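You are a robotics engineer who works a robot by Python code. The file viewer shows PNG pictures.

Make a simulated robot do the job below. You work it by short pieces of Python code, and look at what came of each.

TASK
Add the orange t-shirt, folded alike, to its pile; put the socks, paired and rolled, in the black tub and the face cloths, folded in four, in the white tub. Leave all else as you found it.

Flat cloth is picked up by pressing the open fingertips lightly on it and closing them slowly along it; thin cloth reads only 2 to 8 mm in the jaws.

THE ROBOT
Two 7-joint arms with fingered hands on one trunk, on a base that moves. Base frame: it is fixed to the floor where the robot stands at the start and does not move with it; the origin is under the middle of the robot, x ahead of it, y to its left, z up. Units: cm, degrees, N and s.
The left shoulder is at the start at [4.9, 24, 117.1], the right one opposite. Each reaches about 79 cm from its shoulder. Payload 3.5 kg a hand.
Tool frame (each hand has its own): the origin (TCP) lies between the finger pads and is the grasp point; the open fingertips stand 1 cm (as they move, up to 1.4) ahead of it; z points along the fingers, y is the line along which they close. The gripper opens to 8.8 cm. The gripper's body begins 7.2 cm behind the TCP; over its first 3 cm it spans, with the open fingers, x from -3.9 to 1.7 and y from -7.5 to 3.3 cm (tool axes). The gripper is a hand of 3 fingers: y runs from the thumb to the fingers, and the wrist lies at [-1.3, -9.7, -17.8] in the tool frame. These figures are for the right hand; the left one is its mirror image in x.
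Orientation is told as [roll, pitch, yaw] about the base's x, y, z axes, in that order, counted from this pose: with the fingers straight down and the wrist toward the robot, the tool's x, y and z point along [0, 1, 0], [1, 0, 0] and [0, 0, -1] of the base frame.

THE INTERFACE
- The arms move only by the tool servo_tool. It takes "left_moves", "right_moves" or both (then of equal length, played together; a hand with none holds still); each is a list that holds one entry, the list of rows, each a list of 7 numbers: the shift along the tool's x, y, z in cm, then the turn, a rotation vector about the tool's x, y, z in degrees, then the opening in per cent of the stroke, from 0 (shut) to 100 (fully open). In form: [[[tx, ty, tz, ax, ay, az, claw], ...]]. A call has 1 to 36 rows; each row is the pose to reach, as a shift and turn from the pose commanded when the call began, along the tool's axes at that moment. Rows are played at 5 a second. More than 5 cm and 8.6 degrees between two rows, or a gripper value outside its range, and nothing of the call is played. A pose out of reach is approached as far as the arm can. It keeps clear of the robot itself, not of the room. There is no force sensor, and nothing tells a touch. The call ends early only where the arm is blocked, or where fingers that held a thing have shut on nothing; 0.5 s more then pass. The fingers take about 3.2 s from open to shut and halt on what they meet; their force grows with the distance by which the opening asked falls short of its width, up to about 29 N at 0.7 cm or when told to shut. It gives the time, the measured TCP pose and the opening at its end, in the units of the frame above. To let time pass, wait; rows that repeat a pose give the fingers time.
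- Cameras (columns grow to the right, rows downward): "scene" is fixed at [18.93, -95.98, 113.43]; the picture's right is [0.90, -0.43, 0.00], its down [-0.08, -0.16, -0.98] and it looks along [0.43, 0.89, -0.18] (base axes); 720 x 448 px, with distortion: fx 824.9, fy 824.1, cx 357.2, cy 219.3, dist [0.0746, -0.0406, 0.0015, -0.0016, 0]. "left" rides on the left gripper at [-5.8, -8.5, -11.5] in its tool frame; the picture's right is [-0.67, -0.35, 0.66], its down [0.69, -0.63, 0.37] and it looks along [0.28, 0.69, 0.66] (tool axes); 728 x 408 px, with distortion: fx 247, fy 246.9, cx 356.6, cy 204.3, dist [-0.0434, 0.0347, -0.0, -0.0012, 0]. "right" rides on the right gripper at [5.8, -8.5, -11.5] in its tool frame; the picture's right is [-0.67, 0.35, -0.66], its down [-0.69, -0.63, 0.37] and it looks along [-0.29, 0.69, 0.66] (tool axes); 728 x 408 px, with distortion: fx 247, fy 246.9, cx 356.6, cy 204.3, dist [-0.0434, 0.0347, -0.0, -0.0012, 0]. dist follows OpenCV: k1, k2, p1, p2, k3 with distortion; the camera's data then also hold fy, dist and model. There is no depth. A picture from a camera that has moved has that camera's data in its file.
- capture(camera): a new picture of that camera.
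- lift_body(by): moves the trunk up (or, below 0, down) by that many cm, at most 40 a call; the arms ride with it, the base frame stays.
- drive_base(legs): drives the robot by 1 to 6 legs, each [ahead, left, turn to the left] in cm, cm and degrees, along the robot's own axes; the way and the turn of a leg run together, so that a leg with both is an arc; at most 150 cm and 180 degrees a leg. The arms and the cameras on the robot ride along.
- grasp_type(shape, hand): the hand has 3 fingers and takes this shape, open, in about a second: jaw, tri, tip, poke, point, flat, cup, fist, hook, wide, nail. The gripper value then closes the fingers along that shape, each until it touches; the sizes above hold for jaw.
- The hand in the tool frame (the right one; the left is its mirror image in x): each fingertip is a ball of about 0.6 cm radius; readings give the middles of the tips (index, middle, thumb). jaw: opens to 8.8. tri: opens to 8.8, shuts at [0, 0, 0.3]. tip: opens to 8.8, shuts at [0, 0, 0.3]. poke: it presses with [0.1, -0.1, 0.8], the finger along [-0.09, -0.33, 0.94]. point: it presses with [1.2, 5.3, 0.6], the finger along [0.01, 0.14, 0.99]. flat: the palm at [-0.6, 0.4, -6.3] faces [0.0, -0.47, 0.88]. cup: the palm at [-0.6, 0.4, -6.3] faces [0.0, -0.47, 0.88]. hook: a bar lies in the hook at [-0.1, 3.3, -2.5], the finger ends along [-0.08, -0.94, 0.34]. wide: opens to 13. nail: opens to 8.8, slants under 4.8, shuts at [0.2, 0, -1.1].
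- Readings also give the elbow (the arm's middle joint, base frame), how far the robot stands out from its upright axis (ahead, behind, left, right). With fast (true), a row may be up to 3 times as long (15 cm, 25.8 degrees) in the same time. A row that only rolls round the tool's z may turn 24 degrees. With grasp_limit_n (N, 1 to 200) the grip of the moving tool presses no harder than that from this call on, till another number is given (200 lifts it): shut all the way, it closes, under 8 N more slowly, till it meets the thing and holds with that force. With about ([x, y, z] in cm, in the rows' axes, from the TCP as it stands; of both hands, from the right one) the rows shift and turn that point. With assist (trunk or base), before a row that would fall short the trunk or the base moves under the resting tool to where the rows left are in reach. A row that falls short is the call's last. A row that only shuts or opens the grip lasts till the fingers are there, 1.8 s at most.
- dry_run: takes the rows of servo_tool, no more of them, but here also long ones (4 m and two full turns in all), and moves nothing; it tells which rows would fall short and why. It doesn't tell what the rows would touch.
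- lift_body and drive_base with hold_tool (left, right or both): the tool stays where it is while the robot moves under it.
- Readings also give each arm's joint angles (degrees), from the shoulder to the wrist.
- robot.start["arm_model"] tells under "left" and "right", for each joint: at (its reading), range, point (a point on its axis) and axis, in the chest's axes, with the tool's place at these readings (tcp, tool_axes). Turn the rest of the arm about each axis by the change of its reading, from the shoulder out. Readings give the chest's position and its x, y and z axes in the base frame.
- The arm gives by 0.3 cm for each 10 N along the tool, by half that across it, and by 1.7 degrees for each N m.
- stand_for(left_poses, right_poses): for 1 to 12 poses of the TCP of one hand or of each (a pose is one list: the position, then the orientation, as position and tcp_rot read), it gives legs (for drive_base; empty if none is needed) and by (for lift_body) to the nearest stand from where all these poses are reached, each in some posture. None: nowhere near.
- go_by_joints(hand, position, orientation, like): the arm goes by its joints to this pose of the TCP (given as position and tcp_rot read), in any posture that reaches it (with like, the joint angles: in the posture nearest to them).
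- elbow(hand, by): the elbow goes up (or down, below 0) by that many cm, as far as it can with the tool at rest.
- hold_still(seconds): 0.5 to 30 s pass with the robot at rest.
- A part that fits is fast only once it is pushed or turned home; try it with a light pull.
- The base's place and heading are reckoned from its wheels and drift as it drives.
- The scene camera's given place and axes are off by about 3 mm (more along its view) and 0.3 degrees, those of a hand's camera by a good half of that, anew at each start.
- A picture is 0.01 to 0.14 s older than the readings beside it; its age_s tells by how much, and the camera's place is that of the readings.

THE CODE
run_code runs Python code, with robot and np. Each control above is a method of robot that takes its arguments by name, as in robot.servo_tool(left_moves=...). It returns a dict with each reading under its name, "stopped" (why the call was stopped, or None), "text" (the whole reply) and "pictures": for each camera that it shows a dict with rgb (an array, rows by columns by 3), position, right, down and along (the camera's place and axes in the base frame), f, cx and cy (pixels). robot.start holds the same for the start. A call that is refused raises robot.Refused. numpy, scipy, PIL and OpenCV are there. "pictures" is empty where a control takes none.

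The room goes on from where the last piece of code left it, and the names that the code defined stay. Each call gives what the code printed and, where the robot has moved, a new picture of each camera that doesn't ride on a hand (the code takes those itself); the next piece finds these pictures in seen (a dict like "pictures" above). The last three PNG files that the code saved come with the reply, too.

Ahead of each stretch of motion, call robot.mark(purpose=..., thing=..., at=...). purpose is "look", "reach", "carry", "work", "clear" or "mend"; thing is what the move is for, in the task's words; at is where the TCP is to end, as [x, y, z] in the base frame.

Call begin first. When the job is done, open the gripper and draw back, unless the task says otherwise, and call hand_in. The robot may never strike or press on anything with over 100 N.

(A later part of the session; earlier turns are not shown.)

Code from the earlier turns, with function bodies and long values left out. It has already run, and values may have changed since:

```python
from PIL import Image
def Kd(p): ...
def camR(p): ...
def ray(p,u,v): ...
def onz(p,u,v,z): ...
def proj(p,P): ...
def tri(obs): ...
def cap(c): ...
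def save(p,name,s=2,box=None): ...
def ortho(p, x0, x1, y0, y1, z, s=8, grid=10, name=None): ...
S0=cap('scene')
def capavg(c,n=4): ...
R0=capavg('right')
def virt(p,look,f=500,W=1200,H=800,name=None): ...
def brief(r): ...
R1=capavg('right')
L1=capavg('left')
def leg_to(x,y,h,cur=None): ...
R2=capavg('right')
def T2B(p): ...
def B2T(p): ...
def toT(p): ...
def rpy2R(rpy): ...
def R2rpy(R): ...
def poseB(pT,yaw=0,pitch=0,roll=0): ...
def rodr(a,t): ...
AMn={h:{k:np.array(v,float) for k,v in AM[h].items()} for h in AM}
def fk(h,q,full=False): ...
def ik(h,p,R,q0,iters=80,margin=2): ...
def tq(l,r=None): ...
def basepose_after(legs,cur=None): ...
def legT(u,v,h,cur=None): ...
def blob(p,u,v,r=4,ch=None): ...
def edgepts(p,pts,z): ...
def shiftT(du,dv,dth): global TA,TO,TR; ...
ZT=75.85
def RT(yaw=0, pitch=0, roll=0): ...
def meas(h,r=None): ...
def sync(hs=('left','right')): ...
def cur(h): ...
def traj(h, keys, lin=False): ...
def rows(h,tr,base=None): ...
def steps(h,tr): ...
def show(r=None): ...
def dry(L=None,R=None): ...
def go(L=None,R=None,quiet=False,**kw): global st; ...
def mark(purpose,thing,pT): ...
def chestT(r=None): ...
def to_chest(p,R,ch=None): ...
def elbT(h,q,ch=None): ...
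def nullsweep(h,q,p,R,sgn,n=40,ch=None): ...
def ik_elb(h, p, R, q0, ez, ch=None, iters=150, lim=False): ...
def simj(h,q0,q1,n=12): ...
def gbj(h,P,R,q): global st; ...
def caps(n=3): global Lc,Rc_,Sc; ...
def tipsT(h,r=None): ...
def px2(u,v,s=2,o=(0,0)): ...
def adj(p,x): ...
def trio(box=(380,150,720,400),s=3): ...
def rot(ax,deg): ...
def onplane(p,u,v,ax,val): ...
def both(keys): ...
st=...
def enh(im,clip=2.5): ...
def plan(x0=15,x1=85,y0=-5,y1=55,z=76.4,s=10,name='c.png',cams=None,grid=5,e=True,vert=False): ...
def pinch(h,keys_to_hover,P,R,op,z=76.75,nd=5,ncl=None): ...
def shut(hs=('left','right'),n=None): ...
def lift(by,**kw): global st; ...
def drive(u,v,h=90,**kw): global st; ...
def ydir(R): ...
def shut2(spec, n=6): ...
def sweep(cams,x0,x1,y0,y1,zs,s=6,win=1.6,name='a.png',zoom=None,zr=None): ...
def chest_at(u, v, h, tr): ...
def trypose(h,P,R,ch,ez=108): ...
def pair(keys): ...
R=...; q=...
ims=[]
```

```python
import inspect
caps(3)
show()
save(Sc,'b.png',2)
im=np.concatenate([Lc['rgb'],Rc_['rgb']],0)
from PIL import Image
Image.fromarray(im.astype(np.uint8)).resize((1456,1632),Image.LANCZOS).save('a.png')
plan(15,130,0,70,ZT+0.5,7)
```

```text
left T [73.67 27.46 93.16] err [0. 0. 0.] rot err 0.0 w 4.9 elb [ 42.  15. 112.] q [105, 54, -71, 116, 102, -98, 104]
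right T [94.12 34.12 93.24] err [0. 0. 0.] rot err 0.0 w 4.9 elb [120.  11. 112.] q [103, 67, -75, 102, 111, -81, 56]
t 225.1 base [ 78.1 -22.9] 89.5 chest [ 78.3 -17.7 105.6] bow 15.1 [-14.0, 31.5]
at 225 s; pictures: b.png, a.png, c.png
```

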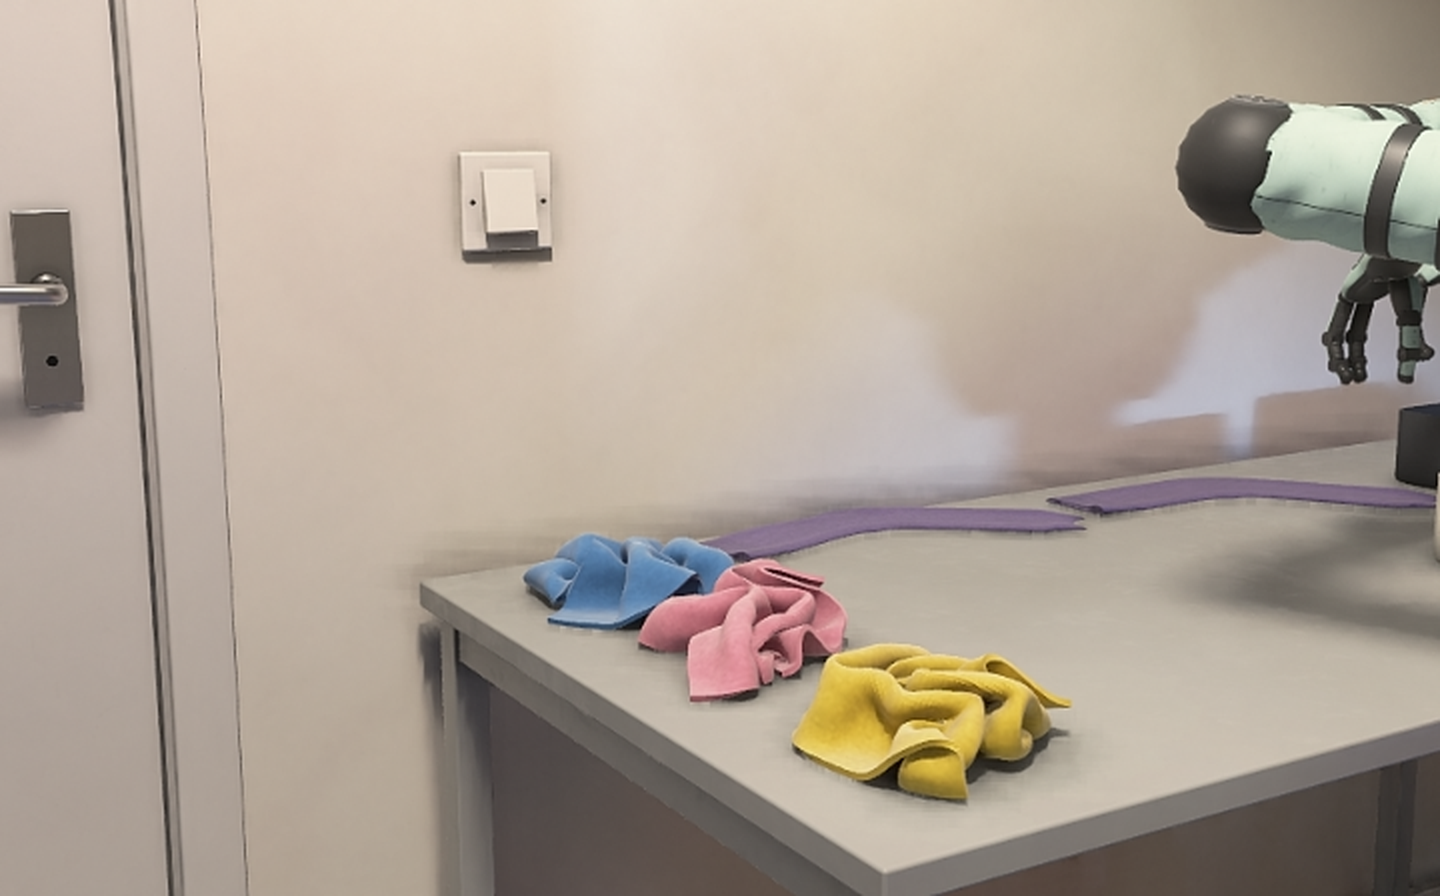

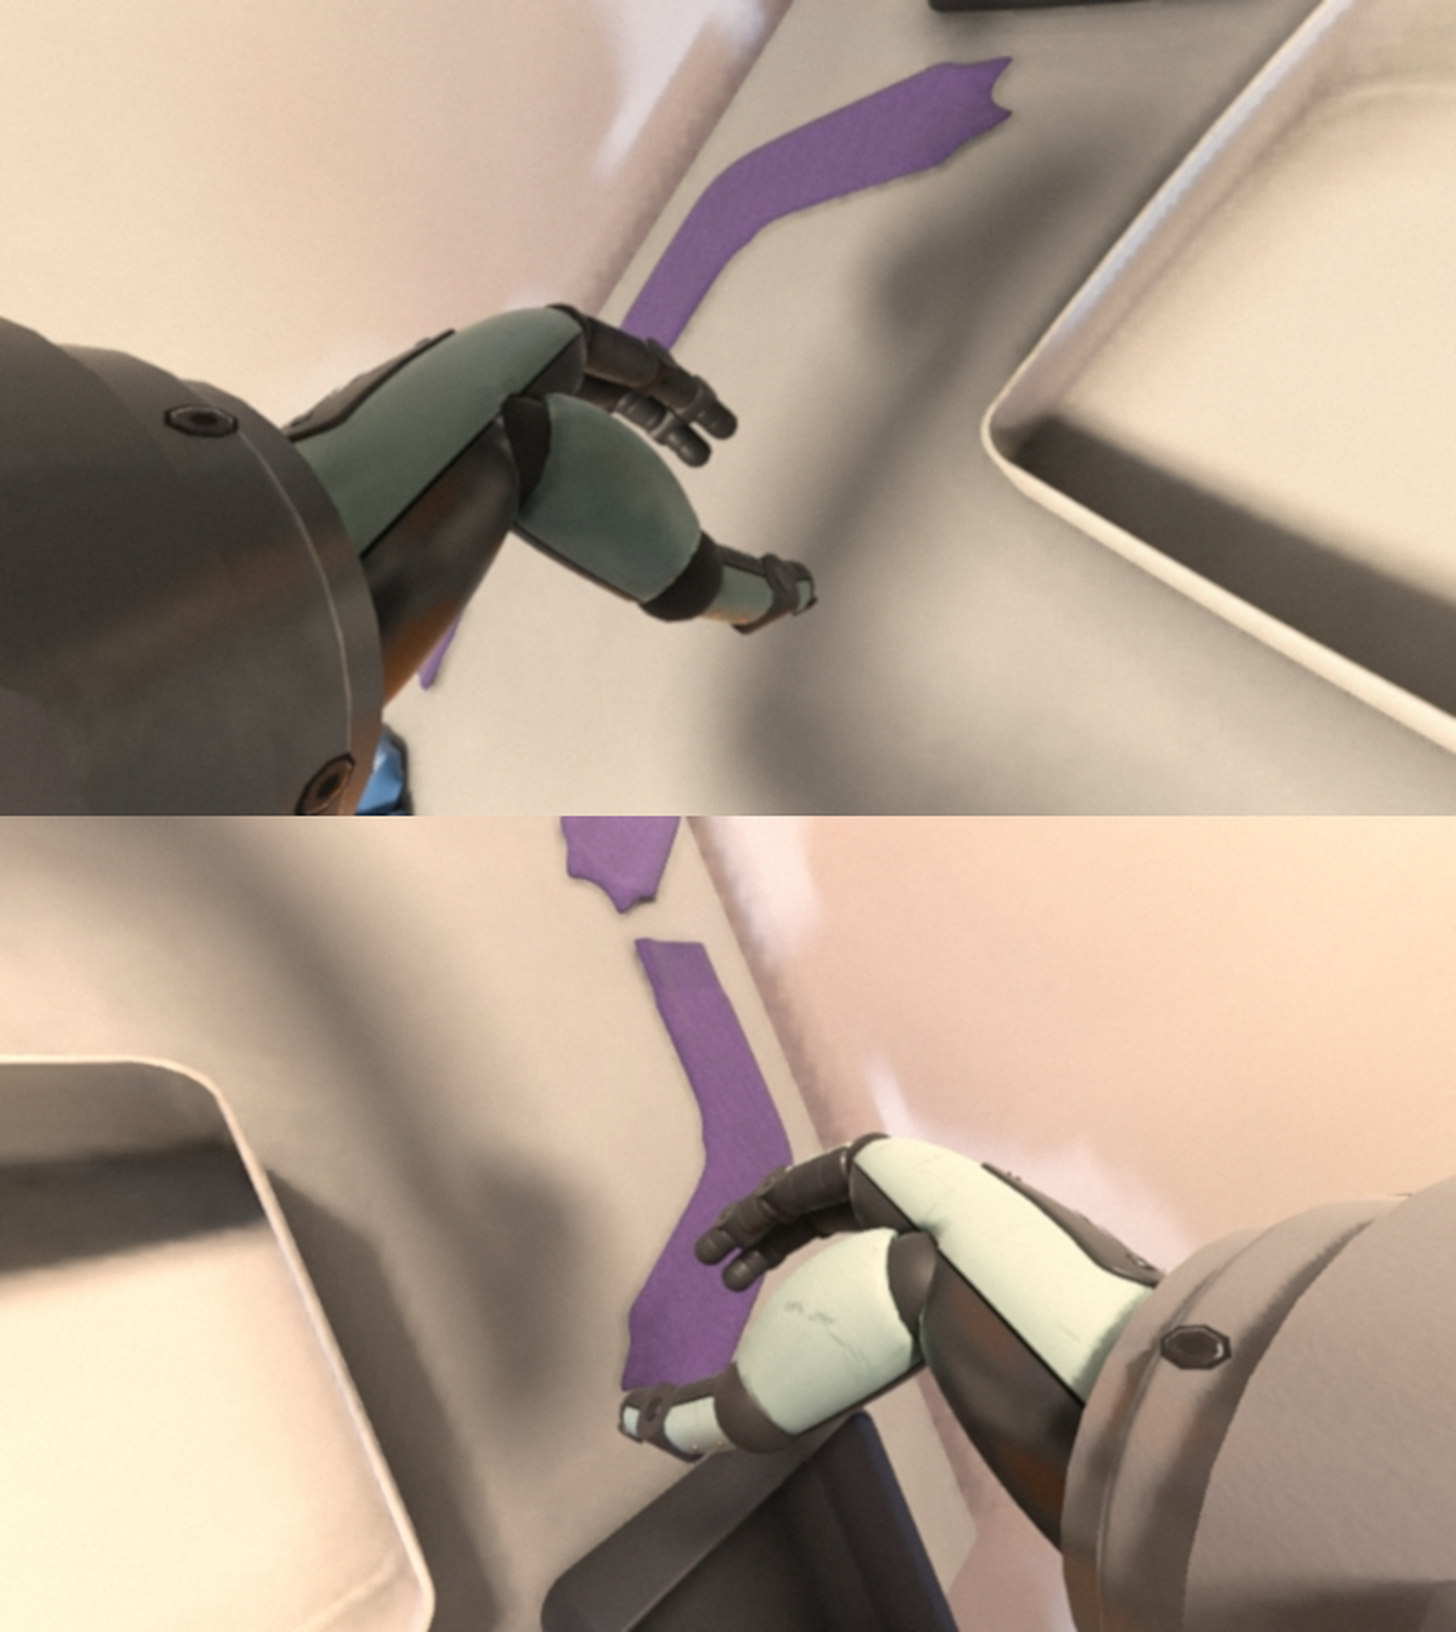

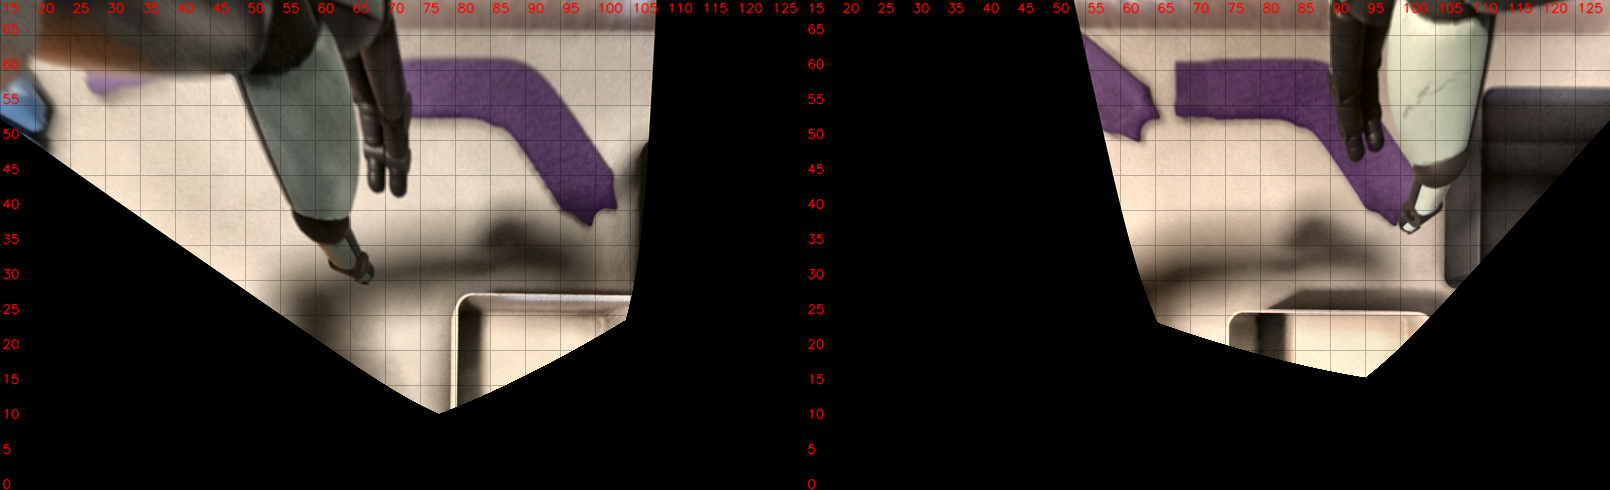

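```python
print({k:v for k,v in st.items() if k not in('text','pictures')})
for tr in (-11,-16,-19,-22):
    ch=chest_at(78.1,-22.9,89.5,tr)
    print(tr,'L',trypose('left',[70.3,54.3,76.8],RT(-8,3),ch))
    print(tr,'R',trypose('right',[97.3,40.2,76.8],RT(-5,0),ch))
    ch=chest_at(46,-22.5,90,tr)
    print(tr,' L1',trypose('left',[29.5,57.6,76.8],RT(4,3),ch))
    print(tr,' R1',trypose('right',[60,51.5,76.8],RT(5,0),ch))
    print(tr,' L2',trypose('left',[32,33,76.8],RT(-8,3),ch))
    print(tr,' R2',trypose('right',[59,19,76.8],RT(-5,0),ch))
print(AMn['right']['range'])
```

```text
{'stopped': None, 'time': 225.1, 'left_position': [135.17, 5.64, 93.16], 'left_tcp_rot': [0.0, 7.9, 80.4], 'left_grip_width': 4.9, 'left_shape': 'jaw', 'left_fingertips': [[-0.51, 2.98, 0.29], [0.92, 2.95, 0.34], [0.0, -3.07, 0.32]], 'left_joint angles': [104.8, 53.7, -71.0, 115.8, 102.5, -98.4, 104.1], 'left_elbow': [104.8, -8.6, 111.6], 'right_position': [155.11, 13.7, 93.24], 'right_tcp_rot': [-0.1, 11.7, 120.4], 'right_grip_width': 4.9, 'right_shape': 'jaw', 'right_fingertips': [[0.53, 2.93, 0.33], [-0.94, 2.97, 0.36], [0.02, -3.16, 0.31]], 'right_joint angles': [103.4, 66.8, -75.2, 101.5, 110.6, -80.9, 56.5], 'right_elbow': [182.8, -7.5, 112.4], 'trunk travel left (down, up)': [-14.0, 31.5], 'robot x, y, heading': [143.08, -44.27, 93.5], 'stands out': [64.0, 26.0, 42.0, 49.0], 'chest position': [142.95, -39.13, 105.57], 'chest axes': [[-0.0598, 0.9634, -0.2613], [-0.9981, -0.0619, 0.0004], [-0.0158, 0.2608, 0.9653]]}
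-11 L [108, 14, -147, 29, 154, -28, 28] e0.0 elb[ 60.  18. 105.] wr(body)[63. 11.  5.]
-11 R [99, 57, -101, 94, 67, -59, 102] e0.0 elb[117.  14. 108.] wr(body)[ 50. -19.   2.]
-11  L1 [95, 18, -95, 12, 104, -43, 37] e0.7 elb[ 26.  18. 100.] wr(body)[64. 17.  5.]
-11  R1 [108, 32, -123, 53, 106, -32, 57] e0.0 elb[ 72.  19. 108.] wr(body)[ 60. -16.   5.]
-11  L2 [98, 60, -101, 114, 54, -64, 111] e0.0 elb[  6.  14. 108.] wr(body)[42. 17. -1.]
-11  R2 [100, 56, -107, 140, 64, -100, 155] e0.0 elb[ 84.  15. 108.] wr(body)[ 29. -13.  -4.]
-16 L [125, 22, -147, 51, 140, -24, 41] e0.0 elb[ 59.  20. 107.] wr(body)[58. 11. 14.]
-16 R [117, 63, -110, 103, 74, -60, 104] e0.0 elb[118.  15. 108.] wr(body)[ 46. -19.  10.]
-16  L1 [120, 26, -147, 41, 143, -31, 44] e0.0 elb[ 24.  21. 104.] wr(body)[61. 17. 15.]
-16  R1 [122, 40, -127, 67, 104, -34, 64] e0.0 elb[ 74.  20. 108.] wr(body)[ 56. -16.  14.]
-16  L2 [116, 66, -108, 122, 62, -64, 113] e0.0 elb[  6.  14. 108.] wr(body)[38. 17.  7.]
-16  R2 [156, 30, -147, 144, 55, -56, 178] e0.8 elb[ 66.  12. 122.] wr(body)[ 26. -13.   3.]
-19 L [134, 26, -147, 58, 137, -25, 45] e0.0 elb[ 58.  20. 107.] wr(body)[55. 11. 19.]
-19 R [129, 65, -117, 107, 79, -59, 104] e0.0 elb[117.  14. 108.] wr(body)[ 43. -19.  15.]
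-19  L1 [129, 30, -147, 50, 138, -31, 49] e0.0 elb[ 23.  21. 105.] wr(body)[58. 17. 20.]
-19  R1 [132, 42, -132, 72, 108, -34, 64] e0.0 elb[ 74.  20. 108.] wr(body)[ 53. -16.  19.]
-19  L2 [128, 69, -114, 126, 67, -64, 113] e0.0 elb[  6.  14. 108.] wr(body)[35. 17. 11.]
-19  R2 [77, 51, -50, 144, 123, -164, 170] e2.3 elb[85. 16. 87.] wr(body)[ 25. -12.   8.]
-22 L [142, 29, -147, 64, 136, -26, 47] e0.0 elb[ 58.  20. 107.] wr(body)[52. 11. 24.]
-22 R [142, 66, -125, 110, 84, -57, 102] e0.0 elb[117.  14. 108.] wr(body)[ 40. -19.  19.]
-22  L1 [137, 34, -147, 57, 135, -33, 52] e0.0 elb[ 22.  21. 105.] wr(body)[55. 17. 25.]
-22  R1 [142, 42, -139, 76, 116, -32, 60] e0.0 elb[ 74.  19. 108.] wr(body)[ 50. -16.  24.]
-22  L2 [142, 70, -120, 129, 73, -62, 112] e0.0 elb[  6.  13. 108.] wr(body)[32. 17. 15.]
-22  R2 [90, 54, -50, 144, 137, -164, 176] e3.1 elb[84. 19. 88.] wr(body)[ 23. -11.  13.]
[[ -66.  170.]
 [ -23.  147.]
 [-147.  147.]
 [   2.  144.]
 [-164.  164.]
 [-164.  164.]
 [-172.  172.]]
at 225 s; pictures: none, as the robot has not moved
```

```python
mark('reach','socks',[70.3,54.3,76.8])
lift(-4)
show()
RLs=RT(-8,2); RRs=RT(-8,0)
L=traj('left',[(9,[70.6,53.2,81.5],RLs,45)])
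R=traj('right',[(9,[97.0,39.5,82],RRs,45)])
q=dry(L,R)
if 'every row is in reach' in q['text']:
    go(L,R); caps(3); trio(); plan(60,110,30,66,ZT+0.4,16)
```

```text
left T [73.76 27.39 89.14] err [0. 0. 0.] rot err 0.0 w 4.9 elb [ 42.  16. 110.] q [117, 57, -79, 120, 104, -93, 106]
right T [94.12 34.06 89.25] err [0. 0. 0.] rot err 0.0 w 4.9 elb [121.  13. 106.] q [102, 69, -66, 106, 111, -89, 62]
t 226.2 base [ 78.1 -22.9] 89.5 chest [ 78.3 -15.8 100.9] bow 19.1 [-10.0, 35.5]
left (np.float64(3.0), np.float64(1.3)) 9
right (np.float64(1.1), np.float64(4.0)) 9
every row is in reach
left fingertips at the last pose, as now bent (base frame): [[131.0, 34.2, 81.1], [129.6, 34.3, 81.1], [130.1, 28.2, 80.9]]
right fingertips at the last pose, as now bent (base frame): [[157.3, 22.5, 81.4], [158.7, 22.4, 81.4], [157.4, 16.4, 81.4]]
left T [70.58 53.39 81.27] err [-0.02  0.19 -0.23] rot err 0.3 w 3.92 elb [ 50.  20. 100.] q [102, 37, -74, 58, 82, -67, 62]
right T [97.03 39.74 81.68] err [ 0.03  0.24 -0.32] rot err 0.3 w 3.95 elb [121.  14. 102.] q [95, 65, -73, 106, 81, -88, 102]
t 229.2 base [ 78.1 -22.9] 89.5 chest [ 78.4 -15.6 100.9] bow 19.2 [-10.0, 35.5]
at 229 s; pictures: scene, a.png, b.png, c.png
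```

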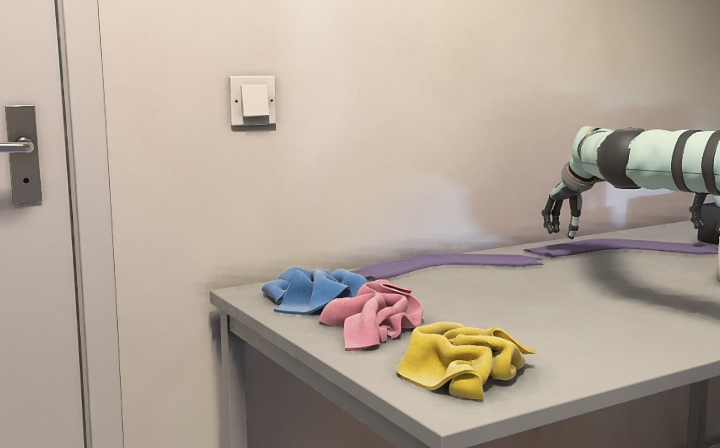

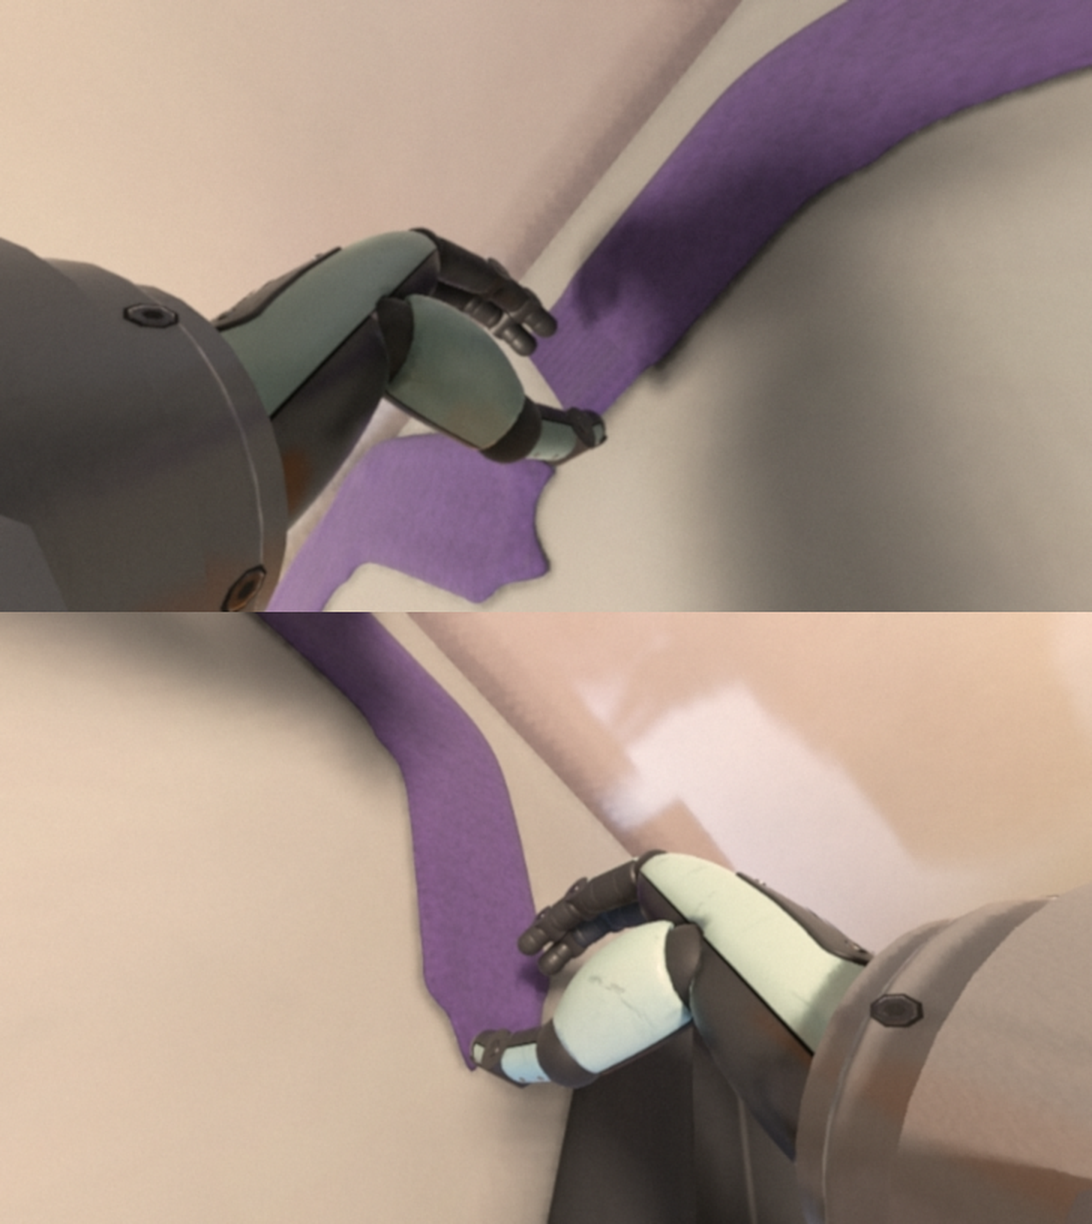

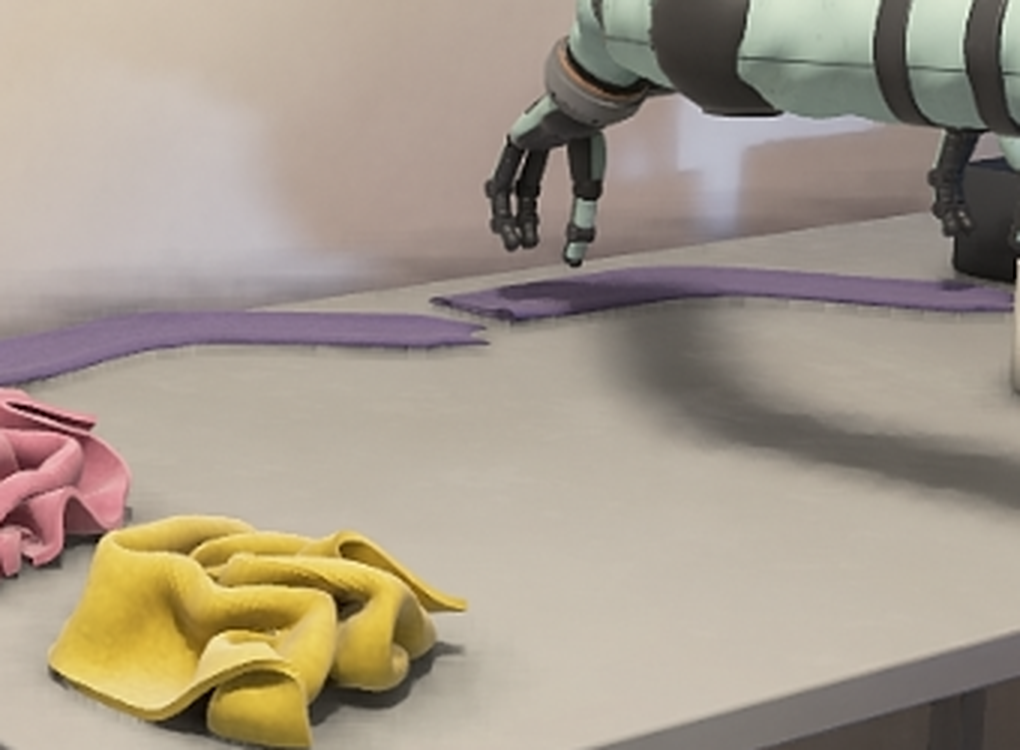

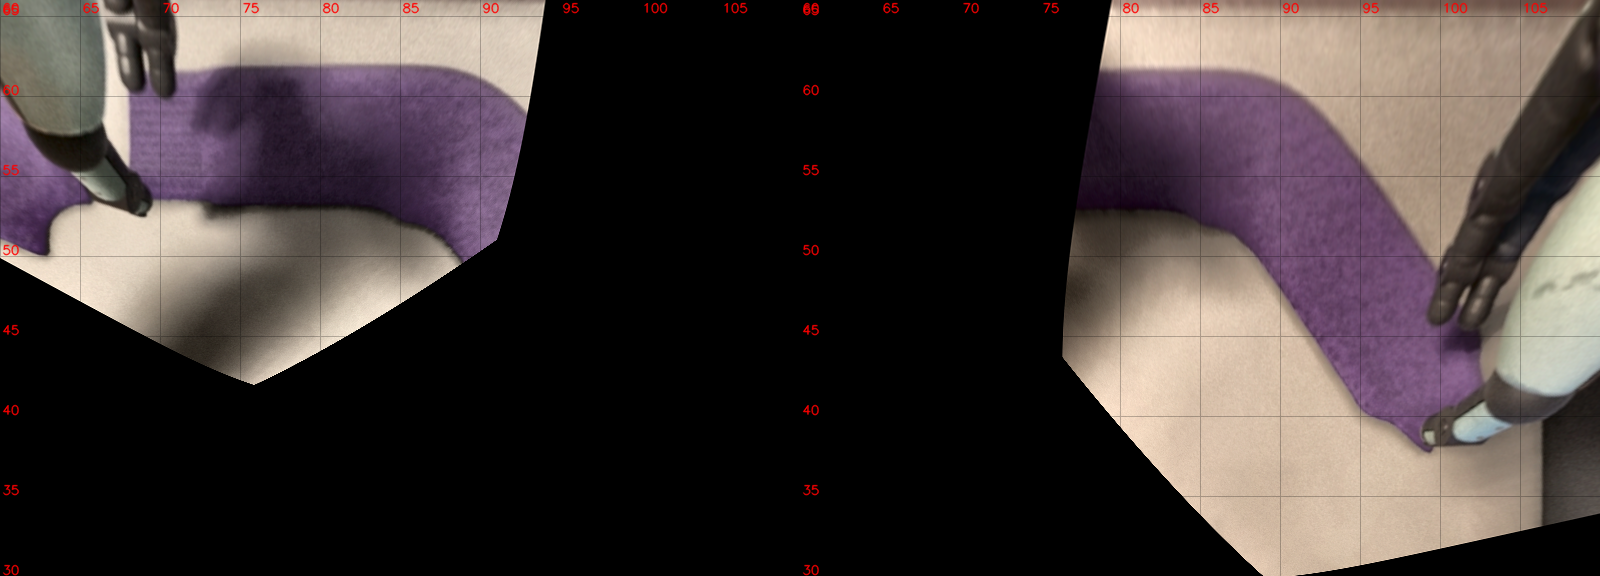

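```python
L=traj('left',[(3,[70.6,54.8,78.3],RLs,45),(5,[70.6,54.8,76.95],RLs,45)])
R=traj('right',[(3,[97.0,41.0,78.3],RRs,45),(5,[97.0,41.0,77.0],RRs,45)])
go(L,R)
go(traj('left',[(7,None,None,0)]),traj('right',[(7,None,None,0)]),grasp_limit_n=12)
mark('carry','socks',[32.6,36.8,77.5])
go(traj('left',[(5,[69.6,50.8,80],None,0)]),traj('right',[(5,[96,37,80],None,0)]))
caps(3); trio(); plan(60,110,30,66,ZT+0.4,16)
```

```text
left T [70.63 55.   77.06] err [0.03 0.2  0.11] rot err 0.2 w 3.92 elb [53. 20. 98.] q [99, 30, -73, 47, 79, -60, 55]
right T [97.02 41.23 77.01] err [0.02 0.23 0.01] rot err 0.3 w 4.0 elb [120.  14.  99.] q [90, 61, -74, 101, 73, -82, 100]
t 230.7 base [ 78.1 -22.9] 89.5 chest [ 78.3 -15.8 100.9] bow 19.1 [-10.0, 35.5]
left T [70.6  55.06 76.93] err [-0.    0.26 -0.02] rot err 0.2 w 1.26 elb [53. 20. 98.] q [99, 31, -73, 47, 79, -60, 55]
right T [97.02 41.24 76.91] err [ 0.02  0.24 -0.09] rot err 0.3 w 1.09 elb [120.  14.  99.] q [90, 61, -74, 101, 73, -82, 100]
t 233.3 base [ 78.1 -22.9] 89.5 chest [ 78.4 -15.8 100.9] bow 19.1 [-10.0, 35.5]
left T [69.61 50.89 79.74] err [ 0.01  0.09 -0.26] rot err 0.3 w 0.9 elb [ 47.  20. 100.] q [100, 42, -76, 70, 79, -67, 70]
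right T [95.99 37.26 79.68] err [-0.01  0.26 -0.32] rot err 0.2 w 0.56 elb [121.  13. 101.] q [93, 65, -74, 112, 78, -90, 109]
t 234.8 base [ 78.1 -22.9] 89.5 chest [ 78.3 -15.7 100.8] bow 19.2 [-10.0, 35.5]
at 235 s; pictures: scene, a.png, b.png, c.png
```

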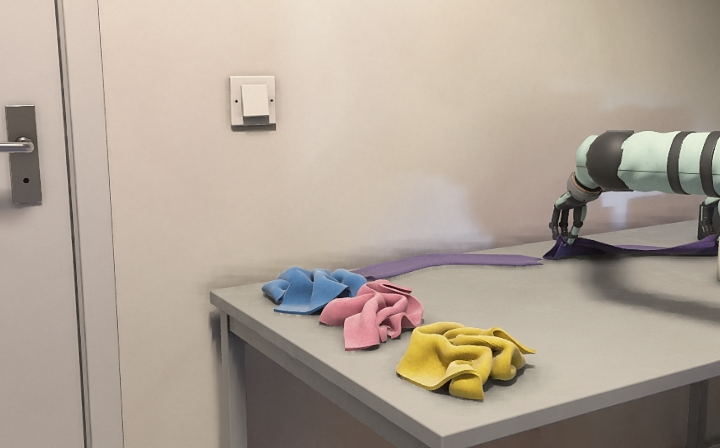

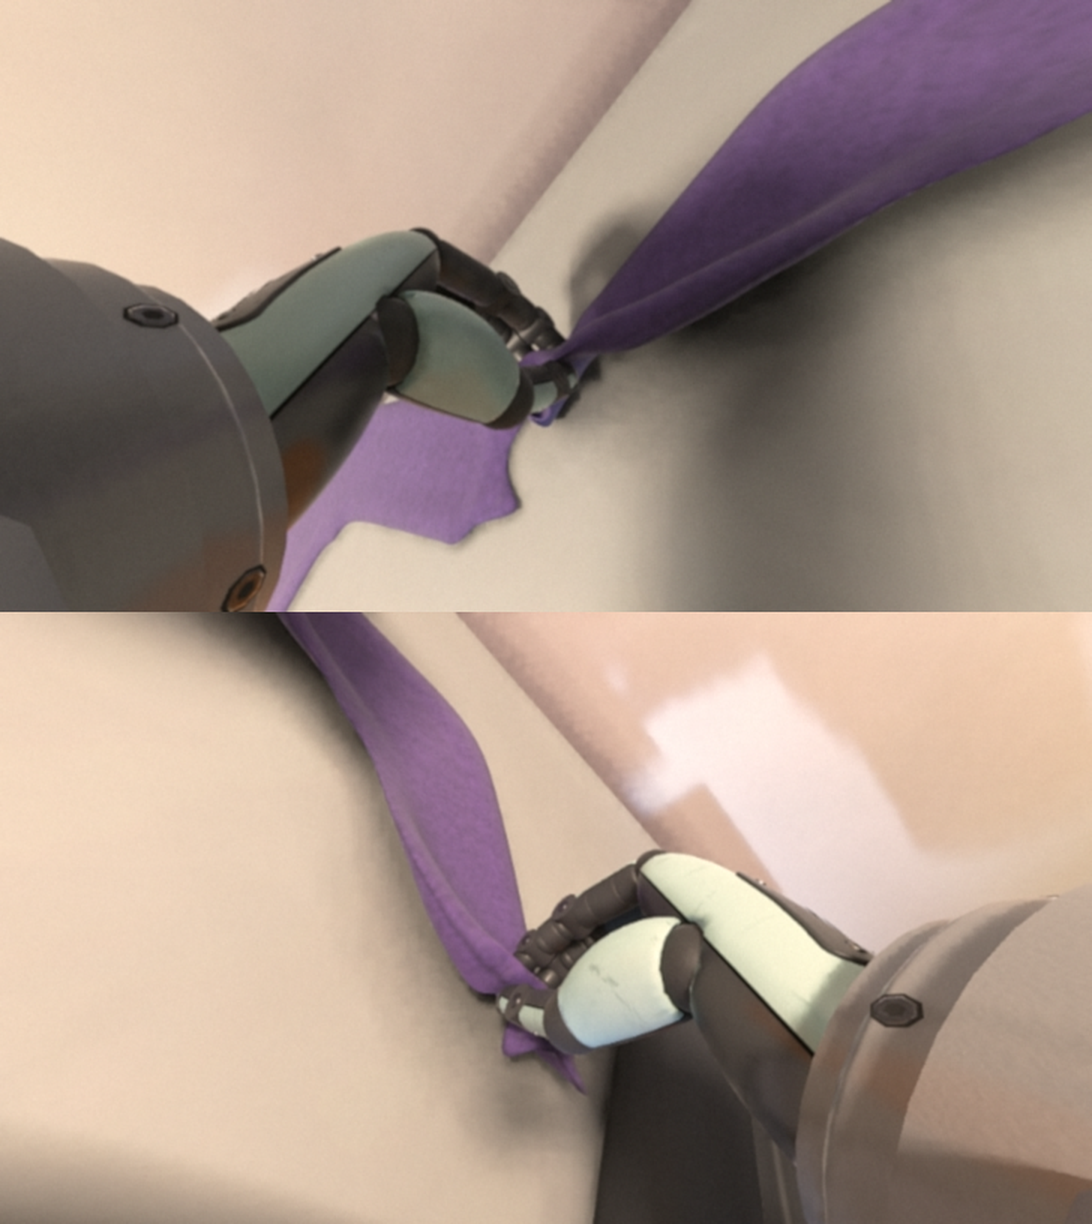

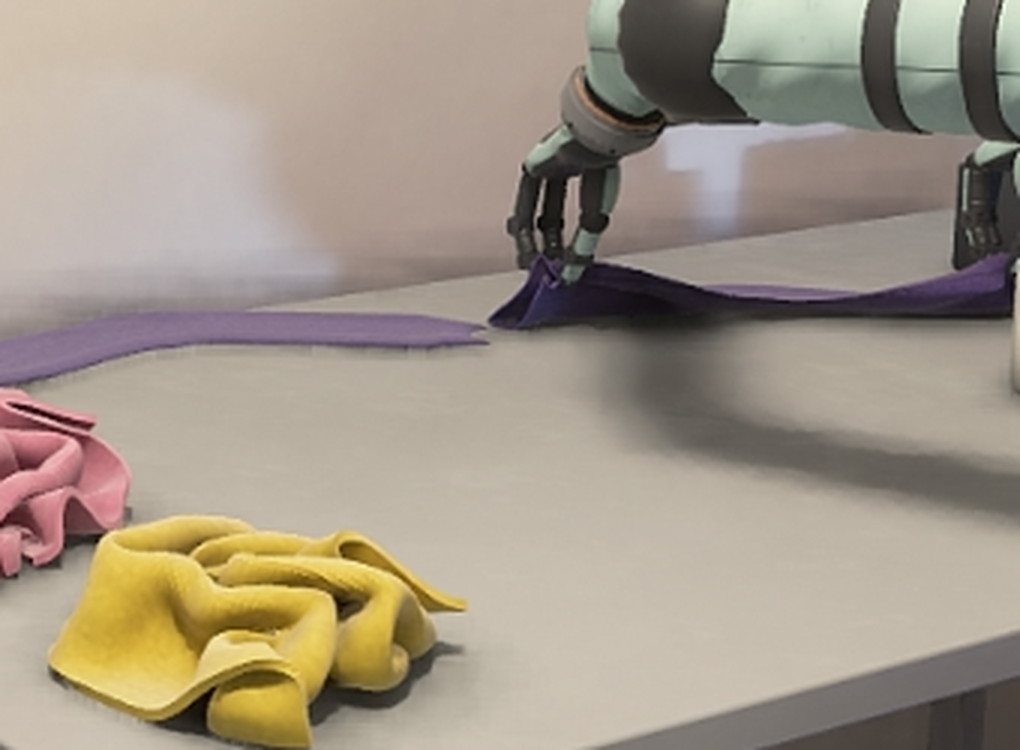

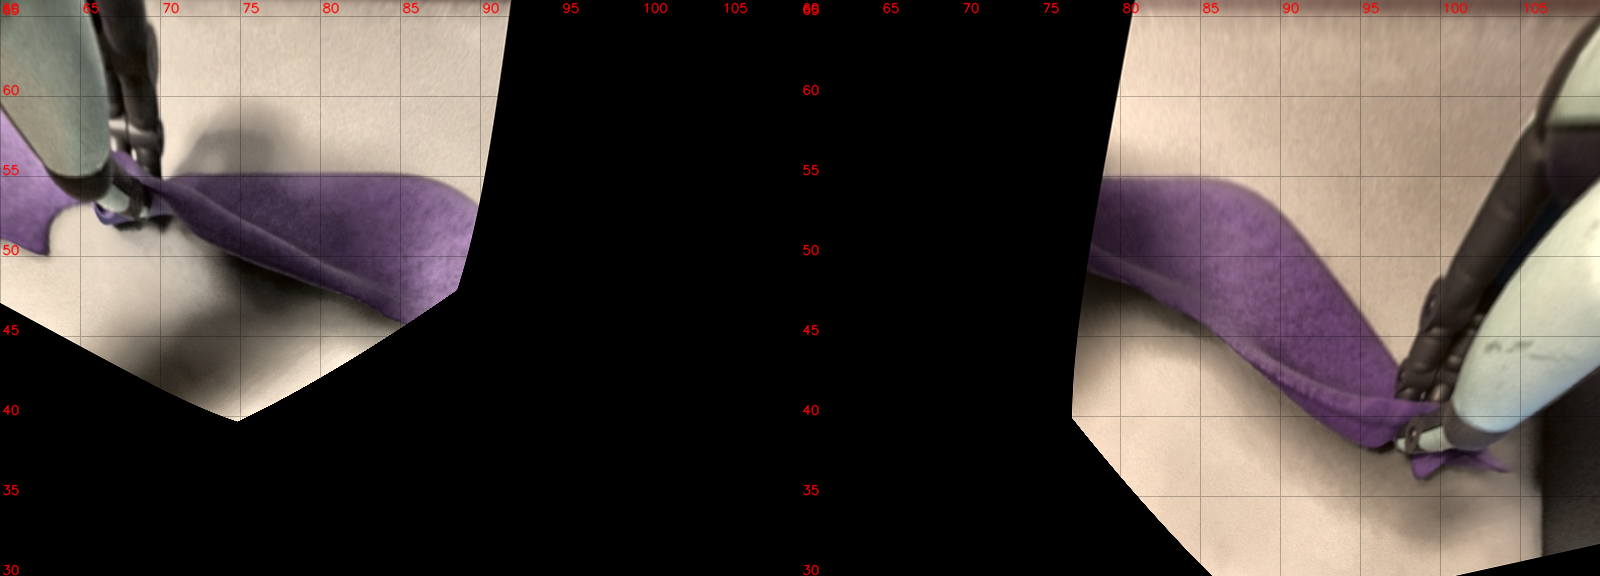

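```python
mark('carry','socks',[33,36,77.4])
L=traj('left',[(6,[66.5,40,82.5],RT(0,2),0)]); R=traj('right',[(6,[94.5,31.2,82.5],RT(0,0),0)])
q=dry(L,R)
if 'every row is in reach' in q['text']:
    go(L,R,quiet=True)
    drive(46,-22.8,90); show()
    caps(3); trio(); plan(20,75,15,66,ZT+0.4,14)
```

```text
left (np.float64(1.9), np.float64(1.3)) 6
right (np.float64(1.1), np.float64(1.3)) 6
every row is in reach
left fingertips at the last pose, as now bent (base frame): [[127.5, 18.8, 82.1], [126.1, 18.8, 82.0], [127.2, 17.5, 82.2]]
right fingertips at the last pose, as now bent (base frame): [[155.1, 11.7, 81.9], [156.5, 11.8, 81.9], [155.7, 10.5, 82.1]]
left T [34.36 40.18 82.26] err [0. 0. 0.] rot err 0.0 w 0.9 elb [  8.  16. 103.] q [101, 59, -78, 105, 79, -84, 102]
right T [62.36 31.59 82.18] err [0. 0. 0.] rot err 0.0 w 0.56 elb [ 91.  12. 104.] q [96, 71, -74, 126, 82, -92, 110]
t 239.1 base [ 46.4 -22.7] 89.9 chest [ 46.4 -15.6 100.9] bow 19.1 [-10.0, 35.4]
at 239 s; pictures: scene, a.png, b.png, c.png
```

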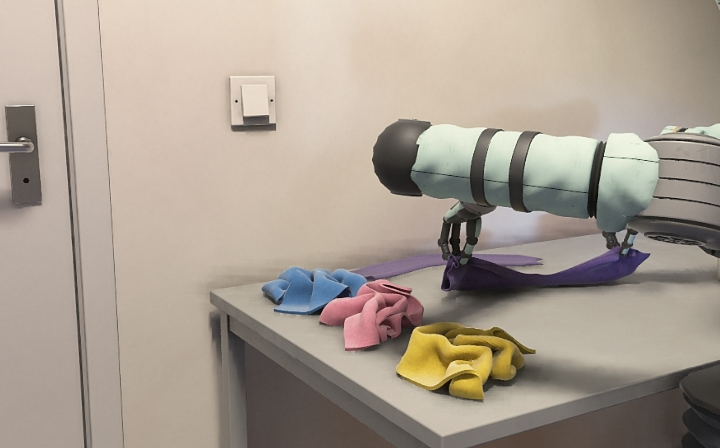

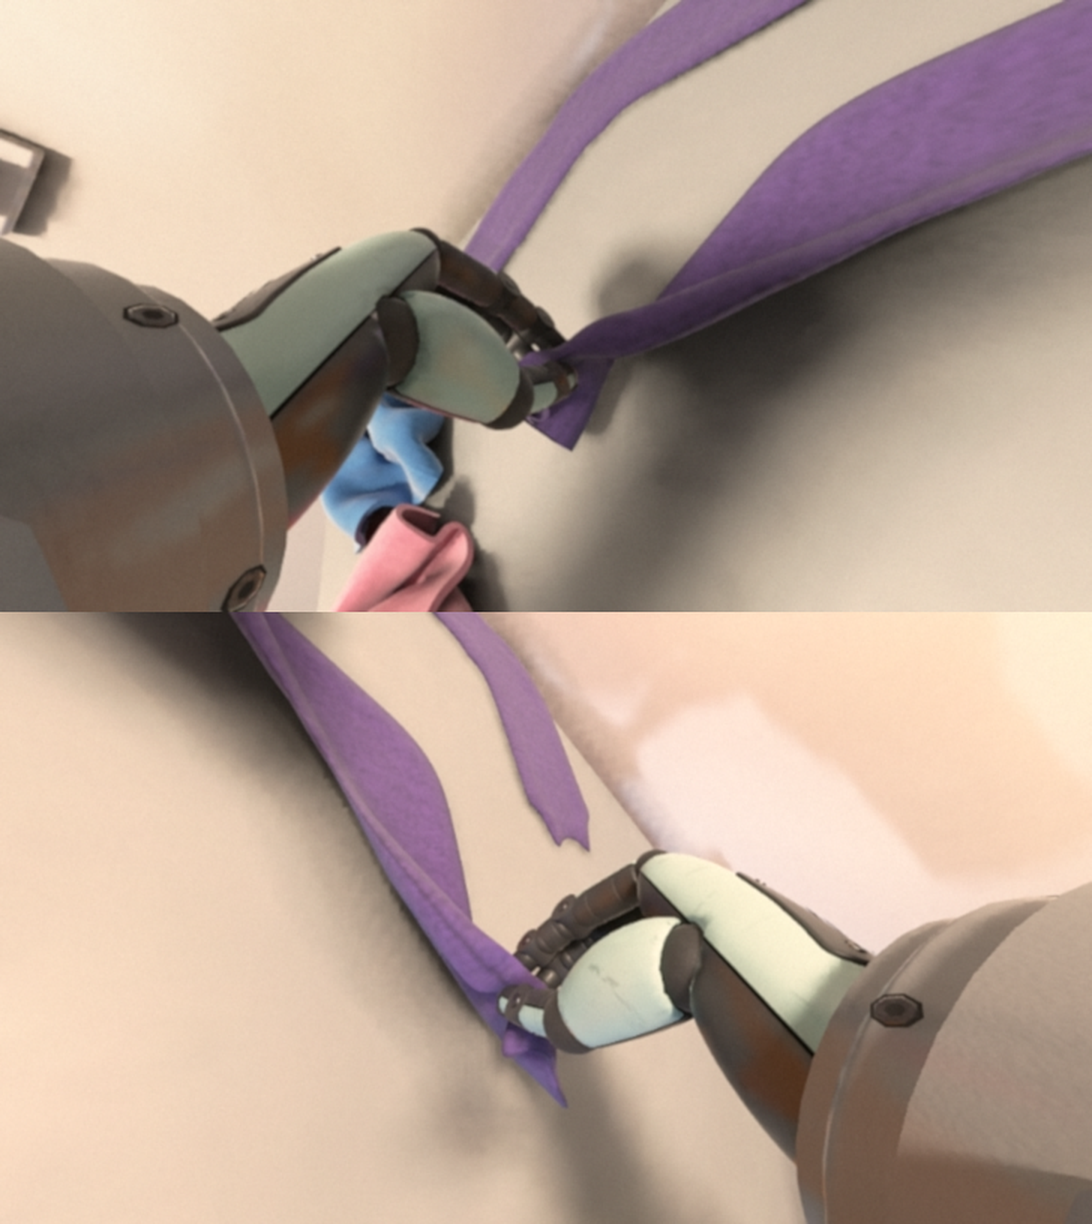

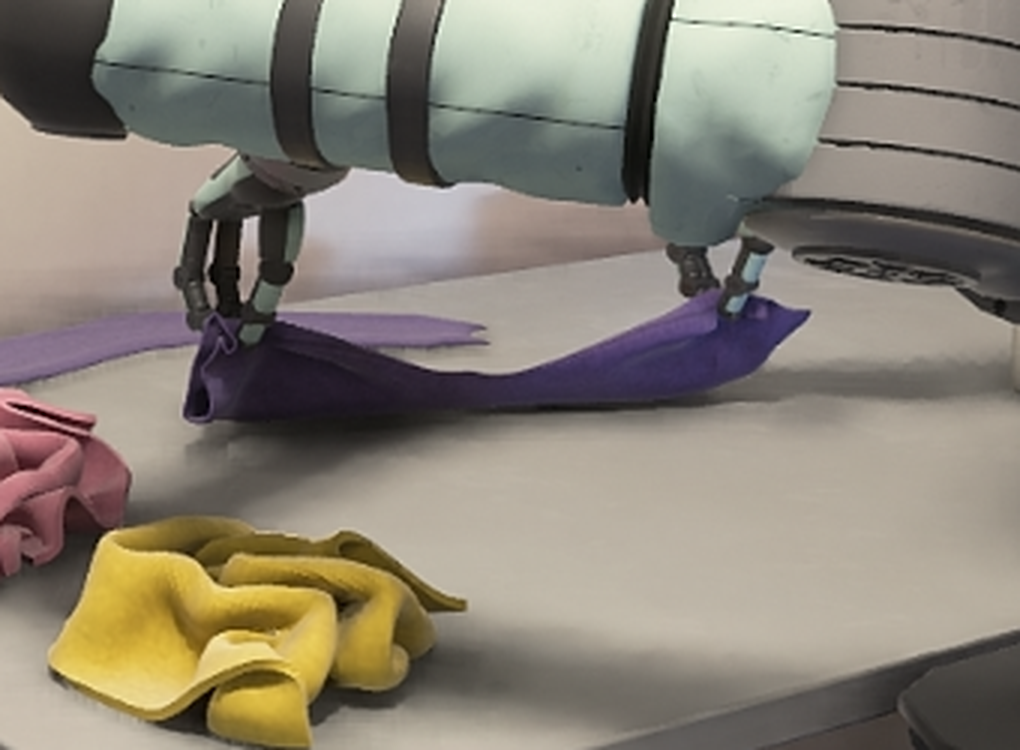

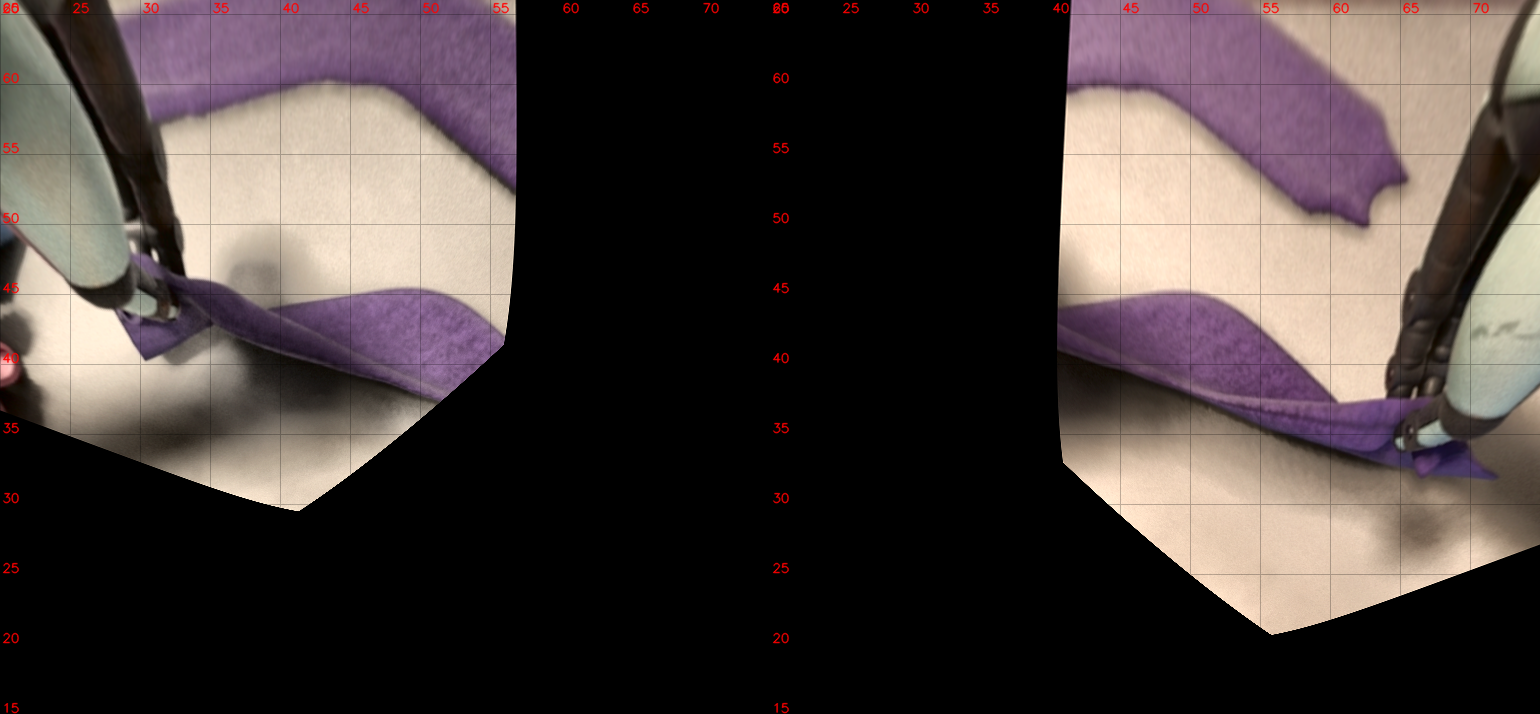

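```python
L=traj('left',[(5,[34,39.3,81.6],RT(-4,32),0),(10,[33.2,35.2,77.8],RT(-8,32),0)])
R=traj('right',[(5,[61.8,29.8,81.6],RT(-4,30),0),(10,[60.2,24.2,77.8],RT(-8,30),0)])
q=dry(L,R)
if 'every row is in reach' in q['text']:
    go(L,R)
    caps(3); trio(); plan(20,75,15,66,ZT+0.4,14)
```

```text
left (np.float64(1.5), np.float64(6.1)) 10
right (np.float64(1.8), np.float64(6.1)) 10
every row is in reach
left fingertips at the last pose, as now bent (base frame): [[94.9, 11.5, 78.2], [93.5, 11.7, 78.1], [94.4, 10.4, 77.6]]
right fingertips at the last pose, as now bent (base frame): [[121.6, 2.2, 77.9], [123.0, 2.1, 77.9], [122.0, 1.0, 77.5]]
time: 241.7
left_position: [94.29, 11.23, 78.51]
left_tcp_rot: [-0.2, -32.1, 86.5]
left_grip_width: 0.9
left_shape: jaw
left_fingertips: [[-0.48, 0.97, 0.26], [1.0, 1.12, 0.31], [-0.04, -0.32, -0.03]]
left_joint angles: [82.4, 64.7, -81.9, 127.1, 23.7, -85.5, 124.3]
left_elbow: [65.6, -14.2, 96.8]
right_position: [121.85, 2.42, 78.78]
right_tcp_rot: [0.5, -29.7, 86.8]
right_grip_width: 0.56
right_shape: jaw
right_fingertips: [[0.56, 0.65, 0.32], [-0.88, 0.82, 0.3], [-0.02, -0.4, 0.08]]
right_joint angles: [66.2, 53.8, -70.2, 144.5, 46.5, -139.5, 146.2]
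right_elbow: [150.7, -9.9, 88.3]
left joints allow a turn about the tool's z of: [320.0, -100.0]
right joints allow a turn about the tool's z of: [70.0, 0.0]
trunk travel left (down, up): [-10.0, 35.4]
robot x, y, heading: [111.42, -46.31, 93.9]
stands out: [62.0, 26.0, 51.0, 48.0]
chest position: [110.82, -39.47, 100.93]
chest axes: [[-0.0606, 0.9436, -0.3255], [-0.9979, -0.0646, -0.0016], [-0.0226, 0.3248, 0.9455]]
stopped in row 10 (right hand): the arm was blocked; the commanded pose is now the measured one
STOPPED: stopped in row 10 (right hand): the arm was blocked; the commanded pose is now the measured one
left T [33.28 35.86 78.51] err [0.08 0.66 0.71] rot err 0.5 w 0.9 elb [ 3. 12. 97.] q [82, 65, -82, 127, 24, -86, 124]
right T [60.16 25.17 78.78] err [-0.04  0.97  0.98] rot err 1.2 w 0.56 elb [88. 11. 88.] q [66, 54, -70, 144, 46, -140, 146]
t 241.7 base [ 46.4 -22.7] 89.9 chest [ 46.3 -15.9 100.9] bow 19.0 [-10.0, 35.4]
at 242 s; pictures: scene, a.png, b.png, c.png
```

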